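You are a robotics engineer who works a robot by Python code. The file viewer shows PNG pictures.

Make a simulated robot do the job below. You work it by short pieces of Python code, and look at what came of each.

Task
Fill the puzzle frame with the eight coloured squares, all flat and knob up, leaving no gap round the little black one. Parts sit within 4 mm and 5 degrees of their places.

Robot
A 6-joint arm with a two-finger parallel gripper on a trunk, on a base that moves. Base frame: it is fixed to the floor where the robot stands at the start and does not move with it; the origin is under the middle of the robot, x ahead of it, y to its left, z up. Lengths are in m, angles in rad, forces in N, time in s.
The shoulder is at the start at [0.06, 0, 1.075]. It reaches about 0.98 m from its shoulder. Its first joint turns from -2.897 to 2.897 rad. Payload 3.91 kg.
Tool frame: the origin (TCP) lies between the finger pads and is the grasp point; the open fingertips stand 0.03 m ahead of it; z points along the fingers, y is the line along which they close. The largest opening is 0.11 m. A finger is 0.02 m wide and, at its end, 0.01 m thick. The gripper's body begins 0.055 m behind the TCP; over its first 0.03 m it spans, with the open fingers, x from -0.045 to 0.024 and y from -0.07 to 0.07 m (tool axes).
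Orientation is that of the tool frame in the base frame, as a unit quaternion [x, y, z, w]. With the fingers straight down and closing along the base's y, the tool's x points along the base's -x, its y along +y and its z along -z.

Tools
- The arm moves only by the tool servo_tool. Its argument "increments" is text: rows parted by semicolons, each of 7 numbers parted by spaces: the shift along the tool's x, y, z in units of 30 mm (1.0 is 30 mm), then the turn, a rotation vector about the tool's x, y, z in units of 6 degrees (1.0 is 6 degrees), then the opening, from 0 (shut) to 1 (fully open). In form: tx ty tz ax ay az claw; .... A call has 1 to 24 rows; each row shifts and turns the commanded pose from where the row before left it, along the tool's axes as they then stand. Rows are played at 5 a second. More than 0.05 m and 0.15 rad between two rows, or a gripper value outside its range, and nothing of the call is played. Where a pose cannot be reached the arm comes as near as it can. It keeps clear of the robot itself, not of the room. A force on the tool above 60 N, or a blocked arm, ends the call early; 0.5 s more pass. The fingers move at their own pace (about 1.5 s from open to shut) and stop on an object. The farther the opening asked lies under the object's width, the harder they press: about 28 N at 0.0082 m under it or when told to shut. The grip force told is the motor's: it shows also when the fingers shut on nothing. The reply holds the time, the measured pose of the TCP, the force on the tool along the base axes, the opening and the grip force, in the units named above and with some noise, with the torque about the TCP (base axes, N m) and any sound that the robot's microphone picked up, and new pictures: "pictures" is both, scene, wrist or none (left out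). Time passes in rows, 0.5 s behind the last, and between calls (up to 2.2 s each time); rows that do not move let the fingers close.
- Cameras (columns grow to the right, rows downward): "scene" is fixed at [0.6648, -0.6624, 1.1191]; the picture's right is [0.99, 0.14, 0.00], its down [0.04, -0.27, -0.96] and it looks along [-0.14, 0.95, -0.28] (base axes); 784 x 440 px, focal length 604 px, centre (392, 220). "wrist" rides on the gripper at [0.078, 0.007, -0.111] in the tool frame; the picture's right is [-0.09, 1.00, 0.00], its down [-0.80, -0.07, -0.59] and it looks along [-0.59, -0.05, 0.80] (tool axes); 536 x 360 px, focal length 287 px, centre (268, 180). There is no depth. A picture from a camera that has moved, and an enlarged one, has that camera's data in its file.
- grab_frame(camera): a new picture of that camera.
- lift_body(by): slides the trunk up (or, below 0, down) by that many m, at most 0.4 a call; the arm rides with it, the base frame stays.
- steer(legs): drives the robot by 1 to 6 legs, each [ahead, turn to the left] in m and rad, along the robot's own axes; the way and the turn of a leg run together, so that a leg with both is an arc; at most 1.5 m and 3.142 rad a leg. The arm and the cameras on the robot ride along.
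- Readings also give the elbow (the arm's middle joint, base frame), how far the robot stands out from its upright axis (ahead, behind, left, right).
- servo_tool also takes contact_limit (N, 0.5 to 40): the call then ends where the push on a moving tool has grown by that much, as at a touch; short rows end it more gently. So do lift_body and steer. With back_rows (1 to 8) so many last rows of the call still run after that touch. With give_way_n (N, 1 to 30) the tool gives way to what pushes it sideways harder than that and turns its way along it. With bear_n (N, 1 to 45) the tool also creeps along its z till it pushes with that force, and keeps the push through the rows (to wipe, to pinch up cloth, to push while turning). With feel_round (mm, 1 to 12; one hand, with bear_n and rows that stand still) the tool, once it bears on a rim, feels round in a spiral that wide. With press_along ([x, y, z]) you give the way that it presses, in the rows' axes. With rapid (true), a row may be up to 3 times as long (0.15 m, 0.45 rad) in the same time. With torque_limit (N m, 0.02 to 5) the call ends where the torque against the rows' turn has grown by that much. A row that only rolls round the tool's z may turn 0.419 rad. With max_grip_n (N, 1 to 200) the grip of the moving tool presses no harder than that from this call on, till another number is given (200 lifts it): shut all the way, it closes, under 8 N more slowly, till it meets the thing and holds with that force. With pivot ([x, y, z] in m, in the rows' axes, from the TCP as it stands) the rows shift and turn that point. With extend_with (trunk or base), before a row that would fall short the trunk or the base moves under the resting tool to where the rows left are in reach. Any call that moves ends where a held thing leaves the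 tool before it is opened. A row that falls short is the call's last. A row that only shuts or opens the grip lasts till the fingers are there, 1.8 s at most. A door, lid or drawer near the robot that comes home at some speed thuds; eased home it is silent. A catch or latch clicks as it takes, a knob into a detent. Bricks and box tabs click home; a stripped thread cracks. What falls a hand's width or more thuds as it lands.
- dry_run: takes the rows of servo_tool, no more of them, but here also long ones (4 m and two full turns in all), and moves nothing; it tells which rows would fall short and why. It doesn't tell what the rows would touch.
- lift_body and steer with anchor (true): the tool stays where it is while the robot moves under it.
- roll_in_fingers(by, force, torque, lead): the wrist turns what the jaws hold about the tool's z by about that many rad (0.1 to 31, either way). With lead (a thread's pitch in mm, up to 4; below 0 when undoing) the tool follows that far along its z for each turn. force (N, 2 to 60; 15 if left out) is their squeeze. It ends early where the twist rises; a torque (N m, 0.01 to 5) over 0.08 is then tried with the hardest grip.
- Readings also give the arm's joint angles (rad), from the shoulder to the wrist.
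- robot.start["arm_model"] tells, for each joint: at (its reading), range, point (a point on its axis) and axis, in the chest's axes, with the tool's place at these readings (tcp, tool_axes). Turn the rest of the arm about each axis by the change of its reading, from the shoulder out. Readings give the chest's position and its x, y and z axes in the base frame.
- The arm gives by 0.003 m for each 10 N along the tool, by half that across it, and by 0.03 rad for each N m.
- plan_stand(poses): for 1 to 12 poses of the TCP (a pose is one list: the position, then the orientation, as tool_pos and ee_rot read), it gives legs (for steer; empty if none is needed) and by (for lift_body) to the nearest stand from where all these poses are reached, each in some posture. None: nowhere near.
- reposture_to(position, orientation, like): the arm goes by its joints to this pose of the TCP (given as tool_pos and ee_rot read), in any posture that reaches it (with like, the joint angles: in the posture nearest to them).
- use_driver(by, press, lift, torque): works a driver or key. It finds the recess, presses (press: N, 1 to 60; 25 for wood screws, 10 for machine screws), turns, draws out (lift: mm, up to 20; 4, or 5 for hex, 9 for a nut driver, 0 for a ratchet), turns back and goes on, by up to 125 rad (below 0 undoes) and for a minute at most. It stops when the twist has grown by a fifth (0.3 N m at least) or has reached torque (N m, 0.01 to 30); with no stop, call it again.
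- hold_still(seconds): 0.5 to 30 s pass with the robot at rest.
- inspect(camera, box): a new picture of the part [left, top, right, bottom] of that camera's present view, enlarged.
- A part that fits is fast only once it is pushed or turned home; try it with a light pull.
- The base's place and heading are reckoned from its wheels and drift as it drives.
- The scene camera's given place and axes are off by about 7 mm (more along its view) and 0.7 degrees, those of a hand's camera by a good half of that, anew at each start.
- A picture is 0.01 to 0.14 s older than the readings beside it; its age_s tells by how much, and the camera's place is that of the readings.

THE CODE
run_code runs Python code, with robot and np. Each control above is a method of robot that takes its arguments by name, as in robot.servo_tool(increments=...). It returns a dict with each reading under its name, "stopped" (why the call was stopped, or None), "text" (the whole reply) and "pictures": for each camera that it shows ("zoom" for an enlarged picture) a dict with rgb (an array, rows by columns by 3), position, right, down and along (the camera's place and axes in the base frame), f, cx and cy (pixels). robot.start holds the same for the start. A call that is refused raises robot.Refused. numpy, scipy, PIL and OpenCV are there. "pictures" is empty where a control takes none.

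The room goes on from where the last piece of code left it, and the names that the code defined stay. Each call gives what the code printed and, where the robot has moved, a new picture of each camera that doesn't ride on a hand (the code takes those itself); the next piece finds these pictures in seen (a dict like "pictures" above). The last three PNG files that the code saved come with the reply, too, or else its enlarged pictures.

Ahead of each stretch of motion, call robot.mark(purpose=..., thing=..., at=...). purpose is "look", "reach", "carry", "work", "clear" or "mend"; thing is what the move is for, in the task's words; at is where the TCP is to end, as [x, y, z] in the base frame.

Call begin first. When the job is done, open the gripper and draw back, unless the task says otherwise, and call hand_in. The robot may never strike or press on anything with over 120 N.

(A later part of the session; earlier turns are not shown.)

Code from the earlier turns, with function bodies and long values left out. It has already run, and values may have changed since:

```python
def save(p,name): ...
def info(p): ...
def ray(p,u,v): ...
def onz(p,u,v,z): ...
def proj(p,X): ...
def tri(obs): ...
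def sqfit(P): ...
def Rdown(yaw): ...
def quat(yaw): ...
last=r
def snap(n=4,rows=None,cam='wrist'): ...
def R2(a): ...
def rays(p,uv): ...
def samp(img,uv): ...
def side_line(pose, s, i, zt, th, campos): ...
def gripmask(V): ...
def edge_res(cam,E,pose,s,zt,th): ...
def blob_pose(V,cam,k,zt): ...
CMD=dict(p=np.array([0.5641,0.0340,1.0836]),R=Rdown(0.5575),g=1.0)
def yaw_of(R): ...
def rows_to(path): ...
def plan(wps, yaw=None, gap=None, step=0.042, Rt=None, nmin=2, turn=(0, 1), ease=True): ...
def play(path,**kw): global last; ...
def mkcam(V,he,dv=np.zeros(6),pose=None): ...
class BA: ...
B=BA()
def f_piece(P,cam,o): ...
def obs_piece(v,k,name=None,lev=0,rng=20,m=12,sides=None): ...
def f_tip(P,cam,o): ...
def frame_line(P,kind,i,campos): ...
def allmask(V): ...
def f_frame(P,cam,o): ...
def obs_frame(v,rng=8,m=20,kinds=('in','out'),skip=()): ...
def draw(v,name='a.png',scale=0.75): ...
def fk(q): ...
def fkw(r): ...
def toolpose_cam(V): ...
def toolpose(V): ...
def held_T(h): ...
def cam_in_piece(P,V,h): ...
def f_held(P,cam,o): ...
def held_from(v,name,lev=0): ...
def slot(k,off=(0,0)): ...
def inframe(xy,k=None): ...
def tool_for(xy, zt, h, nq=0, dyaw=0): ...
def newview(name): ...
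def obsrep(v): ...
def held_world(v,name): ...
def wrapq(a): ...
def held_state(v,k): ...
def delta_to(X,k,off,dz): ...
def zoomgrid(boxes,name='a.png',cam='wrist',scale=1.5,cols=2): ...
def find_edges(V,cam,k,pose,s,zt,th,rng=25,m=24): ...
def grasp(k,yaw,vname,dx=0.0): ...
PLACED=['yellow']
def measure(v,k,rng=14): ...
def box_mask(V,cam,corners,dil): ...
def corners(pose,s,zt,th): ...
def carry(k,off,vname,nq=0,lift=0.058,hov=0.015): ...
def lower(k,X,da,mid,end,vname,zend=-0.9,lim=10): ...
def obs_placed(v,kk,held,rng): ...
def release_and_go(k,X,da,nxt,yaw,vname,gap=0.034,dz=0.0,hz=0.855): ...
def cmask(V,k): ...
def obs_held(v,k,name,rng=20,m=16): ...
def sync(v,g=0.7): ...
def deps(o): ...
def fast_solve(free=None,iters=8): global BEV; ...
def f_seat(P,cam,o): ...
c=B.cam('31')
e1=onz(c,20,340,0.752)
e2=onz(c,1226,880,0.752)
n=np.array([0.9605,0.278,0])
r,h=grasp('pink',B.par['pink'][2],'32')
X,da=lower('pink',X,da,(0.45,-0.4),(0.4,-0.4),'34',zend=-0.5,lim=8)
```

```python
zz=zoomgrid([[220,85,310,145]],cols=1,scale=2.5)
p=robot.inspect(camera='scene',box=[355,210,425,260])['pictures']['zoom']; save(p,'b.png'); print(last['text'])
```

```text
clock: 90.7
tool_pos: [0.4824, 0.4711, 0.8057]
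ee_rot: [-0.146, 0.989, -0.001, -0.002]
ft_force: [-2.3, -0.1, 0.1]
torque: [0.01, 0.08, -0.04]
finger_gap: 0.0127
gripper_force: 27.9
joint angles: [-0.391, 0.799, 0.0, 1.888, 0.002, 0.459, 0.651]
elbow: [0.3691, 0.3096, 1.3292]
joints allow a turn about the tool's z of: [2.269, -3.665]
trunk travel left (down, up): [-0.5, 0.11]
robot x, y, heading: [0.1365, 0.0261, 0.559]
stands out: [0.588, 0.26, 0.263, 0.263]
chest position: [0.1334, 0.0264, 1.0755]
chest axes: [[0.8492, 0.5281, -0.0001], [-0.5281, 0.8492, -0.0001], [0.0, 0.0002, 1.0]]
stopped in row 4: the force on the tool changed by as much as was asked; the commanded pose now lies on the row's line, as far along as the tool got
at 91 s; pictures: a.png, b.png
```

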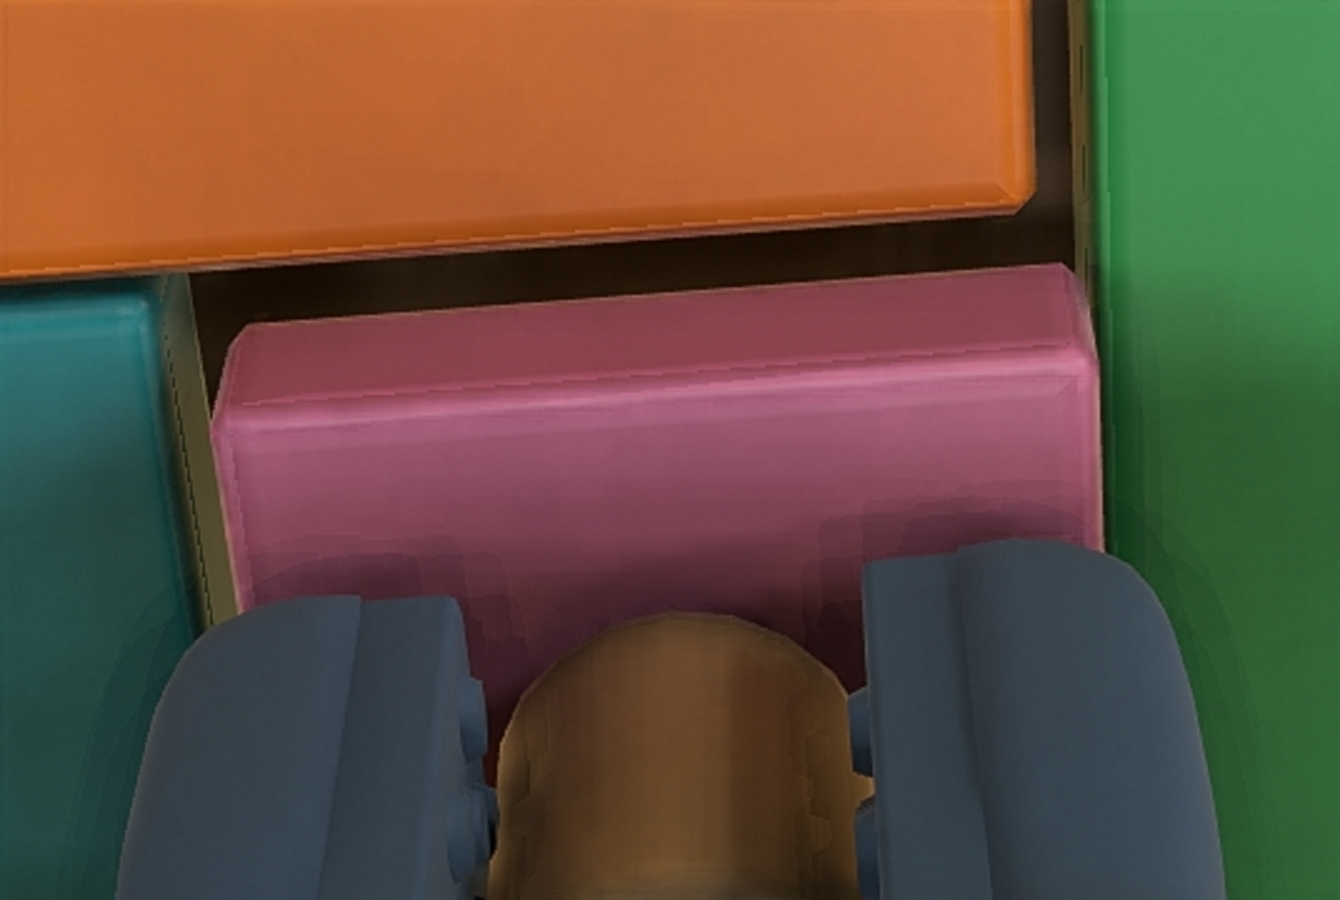

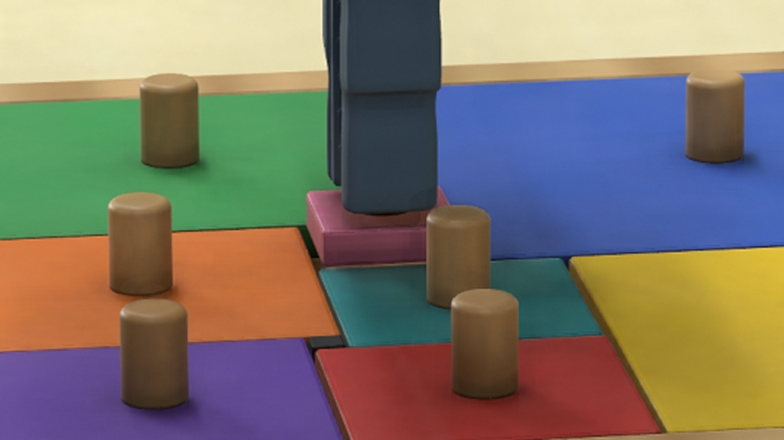

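```python
fr=B.par['frame']; p0=B.cam('34')['tp'].copy(); CMD['p']=p0.copy(); R=CMD['R']
d=np.array([*(R2(fr[2])@[-0.0012,-0.0011]),0])
ws=[p0+d+[0,0,0.0003],p0+d+[0,0,-0.002],p0+d+[0,0,-0.005],p0+d+[0,0,-0.008],p0+d+[0,0,-0.0096]]
robot.mark(purpose='mend',thing='pink square',at=[float(x) for x in ws[-1]])
r=play([(w,R,0.0) for w in ws],contact_limit=8); newview('35'); X,da=measure('35','pink'); draw('35')
```

```text
rows 5 t 92.0 stopped None pos [0.4836, 0.4687, 0.7973] err mm [ 2.9 -0.7 -0.2] rot err deg [-0.11 -0.02  0.4 ] F [0.4, -1.2, 4.3] T [0.01, 0.07, -0.02] gap 0.0127 grip 27.8
    ["joints allow a turn about the tool's z of: [2.269, -3.665]"]
view 35 fk-cmd mm [1.14 0.57 1.31] deg [-0.06  0.05  0.25]
   35 h_pink 7 med|r| 0.08 {1: (3, -0.14), 3: (4, -0.03)}
   35 frame_out 11 med|r| 0.49 {1: (5, -0.04), 3: (6, -0.71)}
   35 yellow_p 4 med|r| 0.19 {3: (4, 0.19)}
   35 blue_p 8 med|r| 0.19 {1: (6, -0.09), 3: (2, 0.13)}
   35 green_p 26 med|r| 0.17 {0: (18, 0.03), 1: (8, -0.09)}
   35 purple_p 20 med|r| 0.06 {0: (20, -0.04)}
   35 red_p 40 med|r| 0.06 {0: (20, 0.02), 3: (20, -0.03)}
   35 orange_p 37 med|r| 0.21 {0: (12, -0.05), 1: (12, 0.23), 3: (13, 0.27)}
   35 teal_p 31 med|r| 0.08 {0: (11, 0.03), 3: (20, -0.01)}
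v [-0.4  -0.45  0.36  1.2  -0.92  1.95] +- [0.03 0.02 0.02 0.29 0.53 0.19]
   yellow placed at [ 0.54 -0.42] -0.09 +- [0.02 0.04 0.61]
   blue placed at [0.98 0.4 ] -0.09 +- [0.08 0.04 1.15]
   green placed at [0.4  0.18] -0.17 +- [0.01 0.01 0.3 ]
   purple placed at [ 0.51 -0.49] 0.04 +- [0.01 0.01 0.34]
   red placed at [ 0.64 -0.44] 0.05 +- [0.01 0.01 0.55]
   orange placed at [ 0.58 -0.57] -0.19 +- [0.01 0.01 0.42]
   teal placed at [ 0.18 -0.82] -0.12 +- [0.03 0.02 0.92]
h [  0.52   0.15  31.87   1.35   2.66 -12.92]
pink off slot mm [ 0.82 -0.33] above seat 1.38 yaw off deg -0.05 tilt [ 0.0028 -0.0006]
at 92 s; pictures: scene, a.png
```

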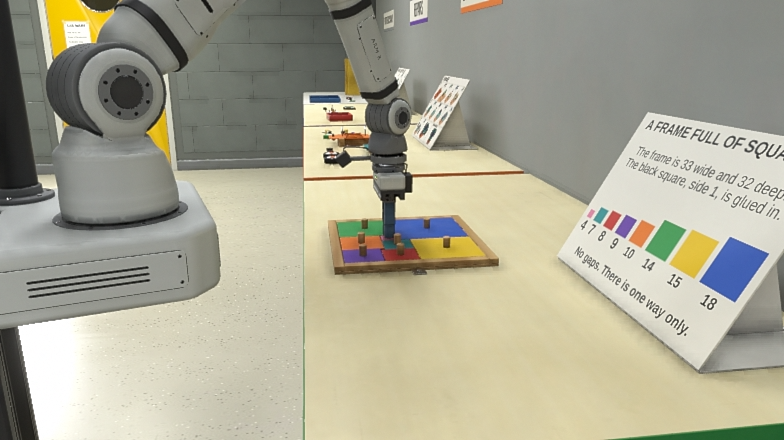

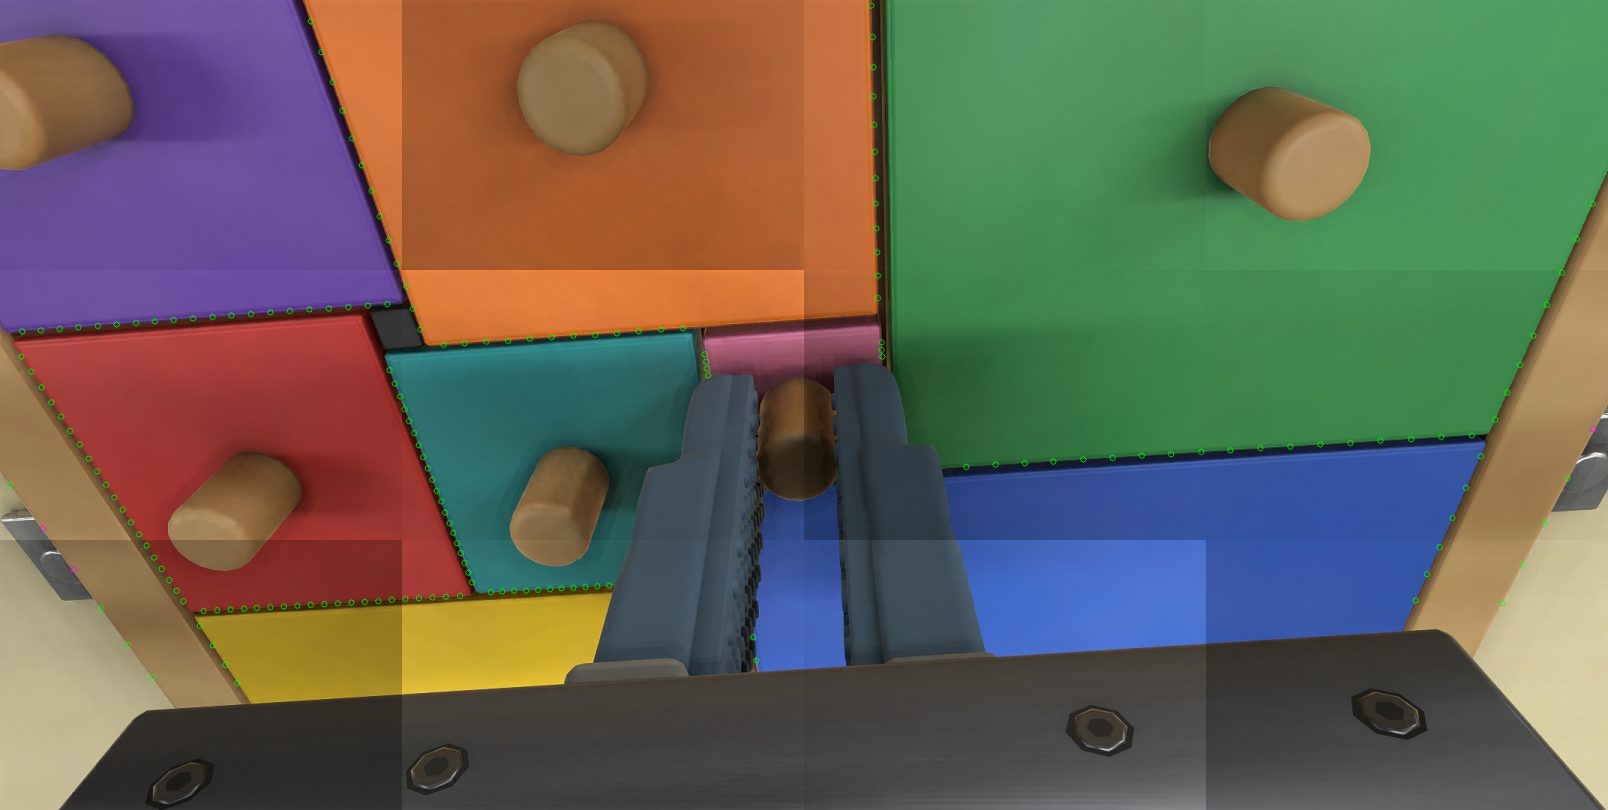

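```python
B.add('pink_p',[X[0],X[1],B.par['frame'][2]+da],[0.001,0.001,0.01]); PLACED.append('pink')
Wf=[0.418,0.449,0.99]
robot.mark(purpose='clear',thing='pink square',at=Wf)
r=play([(CMD['p'],CMD['R'],0.028/0.11)])
path=plan([CMD['p']+[0,0,0.07],Wf],step=0.036)
path=[(p,R,1.0 if p[2]>0.86 else g) for p,R,g in path]
path+=[path[-1]]
r=play(path); newview('36')
for kk in PLACED: B.prior[kk+'_p']=(B.par[kk+'_p'].copy(),np.array([0.002,0.002,0.02]))
B.obs=[o for o in B.obs if not o['name'].endswith('_p')]
measure('36',None); save(B.views['36'],'a.png')
p=robot.inspect(camera='scene',box=[320,195,510,295])['pictures']['zoom']; save(p,'b.png')
```

```text
rows 1 t 93.1 stopped None pos [0.4838, 0.4689, 0.797] err mm [ 3.1 -0.5 -0.5] rot err deg [-0.13  0.1   0.4 ] F [-0.5, 0.2, 0.6] T [-0.03, -0.03, 0.01] gap 0.0274 grip 0.0
    ['mean force: [-0.16, 0.04, 0.38]', "joints allow a turn about the tool's z of: [2.269, -3.665]"]
rows 9 t 95.2 stopped None pos [0.4177, 0.4489, 0.989] err mm [-0.3 -0.1 -1. ] rot err deg [-0.1  -0.13  0.05] F [-0.5, 1.0, -0.3] T [-0.01, 0.01, 0.0] gap 0.1096 grip 0.1
    ["joints allow a turn about the tool's z of: [2.269, -3.665]"]
view 36 fk-cmd mm [-1.58  0.27  0.48] deg [-0.03 -0.12  0.09]
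   36 frame_out 63 med|r| 0.11 {0: (26, 0.01), 1: (17, -0.23), 3: (20, -0.24)}
   36 yellow_p 40 med|r| 0.06 {0: (20, 0.01), 3: (20, 0.0)}
   36 blue_p 52 med|r| 0.07 {0: (20, -0.0), 1: (12, -0.05), 3: (20, -0.0)}
   36 green_p 38 med|r| 0.07 {0: (19, 0.02), 1: (19, 0.01)}
   36 purple_p 40 med|r| 0.06 {0: (20, 0.02), 3: (20, -0.0)}
   36 red_p 41 med|r| 0.05 {0: (20, 0.02), 1: (1, -0.62), 3: (20, -0.03)}
   36 orange_p 60 med|r| 0.21 {0: (20, 0.03), 1: (20, 0.28), 3: (20, 0.27)}
   36 teal_p 42 med|r| 0.03 {0: (20, -0.0), 2: (2, -7.79), 3: (20, -0.01)}
   36 pink_p 53 med|r| 0.18 {0: (13, 0.03), 1: (20, 0.36), 3: (20, 0.29)}
v [-0.14 -0.6  -0.4  -0.72 -0.05 -0.19] +- [0.28 0.21 0.11 0.64 0.72 0.5 ]
   yellow placed at [ 0.46 -0.38] -0.06 +- [0.12 0.1  1.38]
   blue placed at [0.54 0.44] 0.0 +- [0.12 0.08 1.  ]
   green placed at [0.26 0.14] -0.12 +- [0.15 0.09 1.24]
   purple placed at [ 0.43 -0.38] -0.0 +- [0.16 0.09 1.74]
   red placed at [ 0.45 -0.38] 0.09 +- [0.14 0.09 2.1 ]
   orange placed at [ 0.48 -0.44] -0.24 +- [0.15 0.09 1.27]
   teal placed at [-0.03 -0.7 ] -0.04 +- [0.13 0.08 2.31]
   pink placed at [ 1.31 -0.2 ] 0.21 +- [0.15 0.08 3.65]
at 95 s; pictures: scene, b.png
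```

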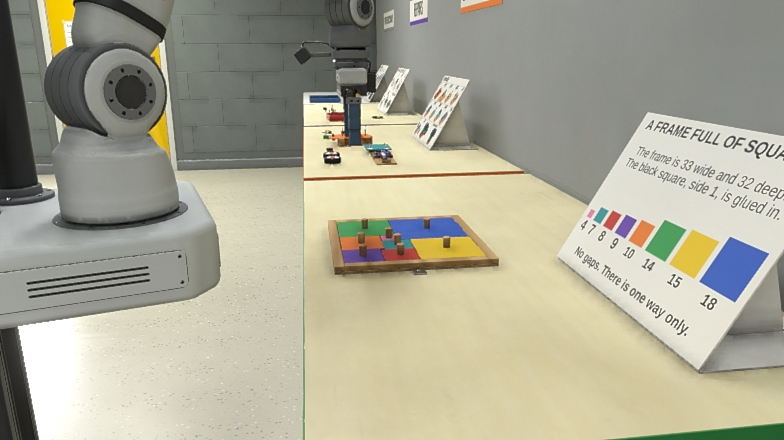

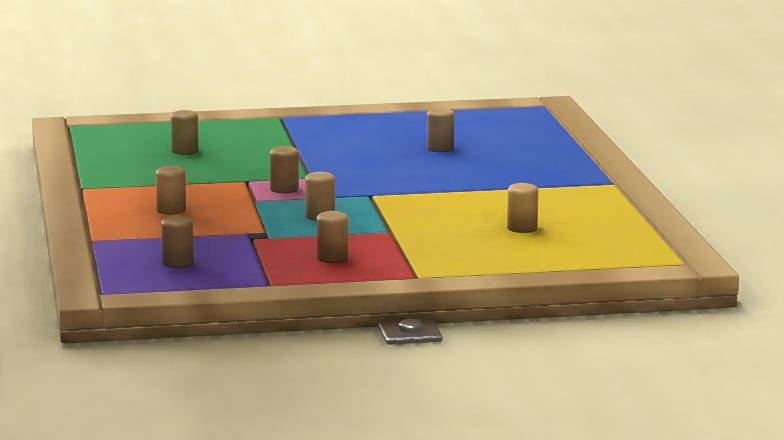

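View /workdir/runs/start0/a.png

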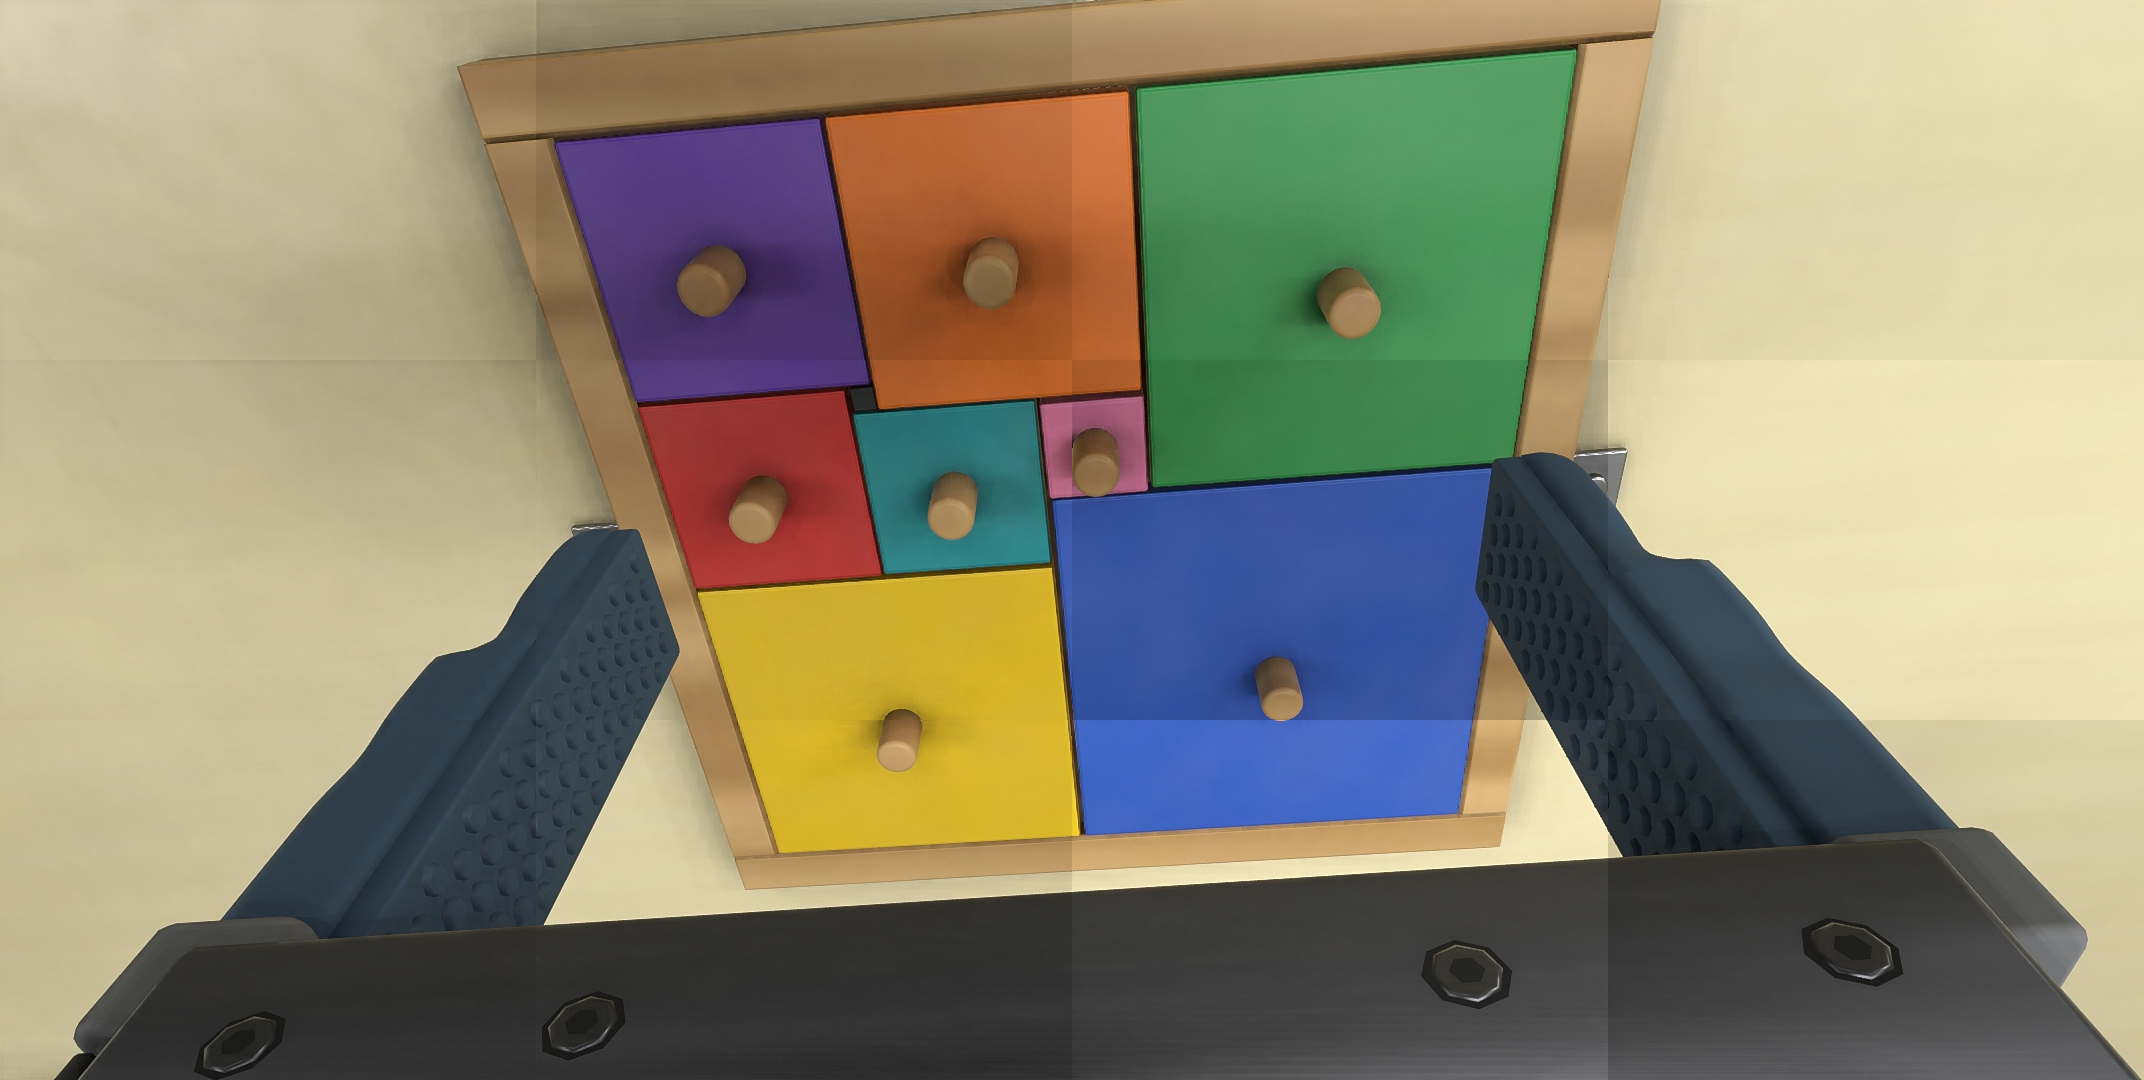

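Request:
hand_in()

```text
Handed in.
```

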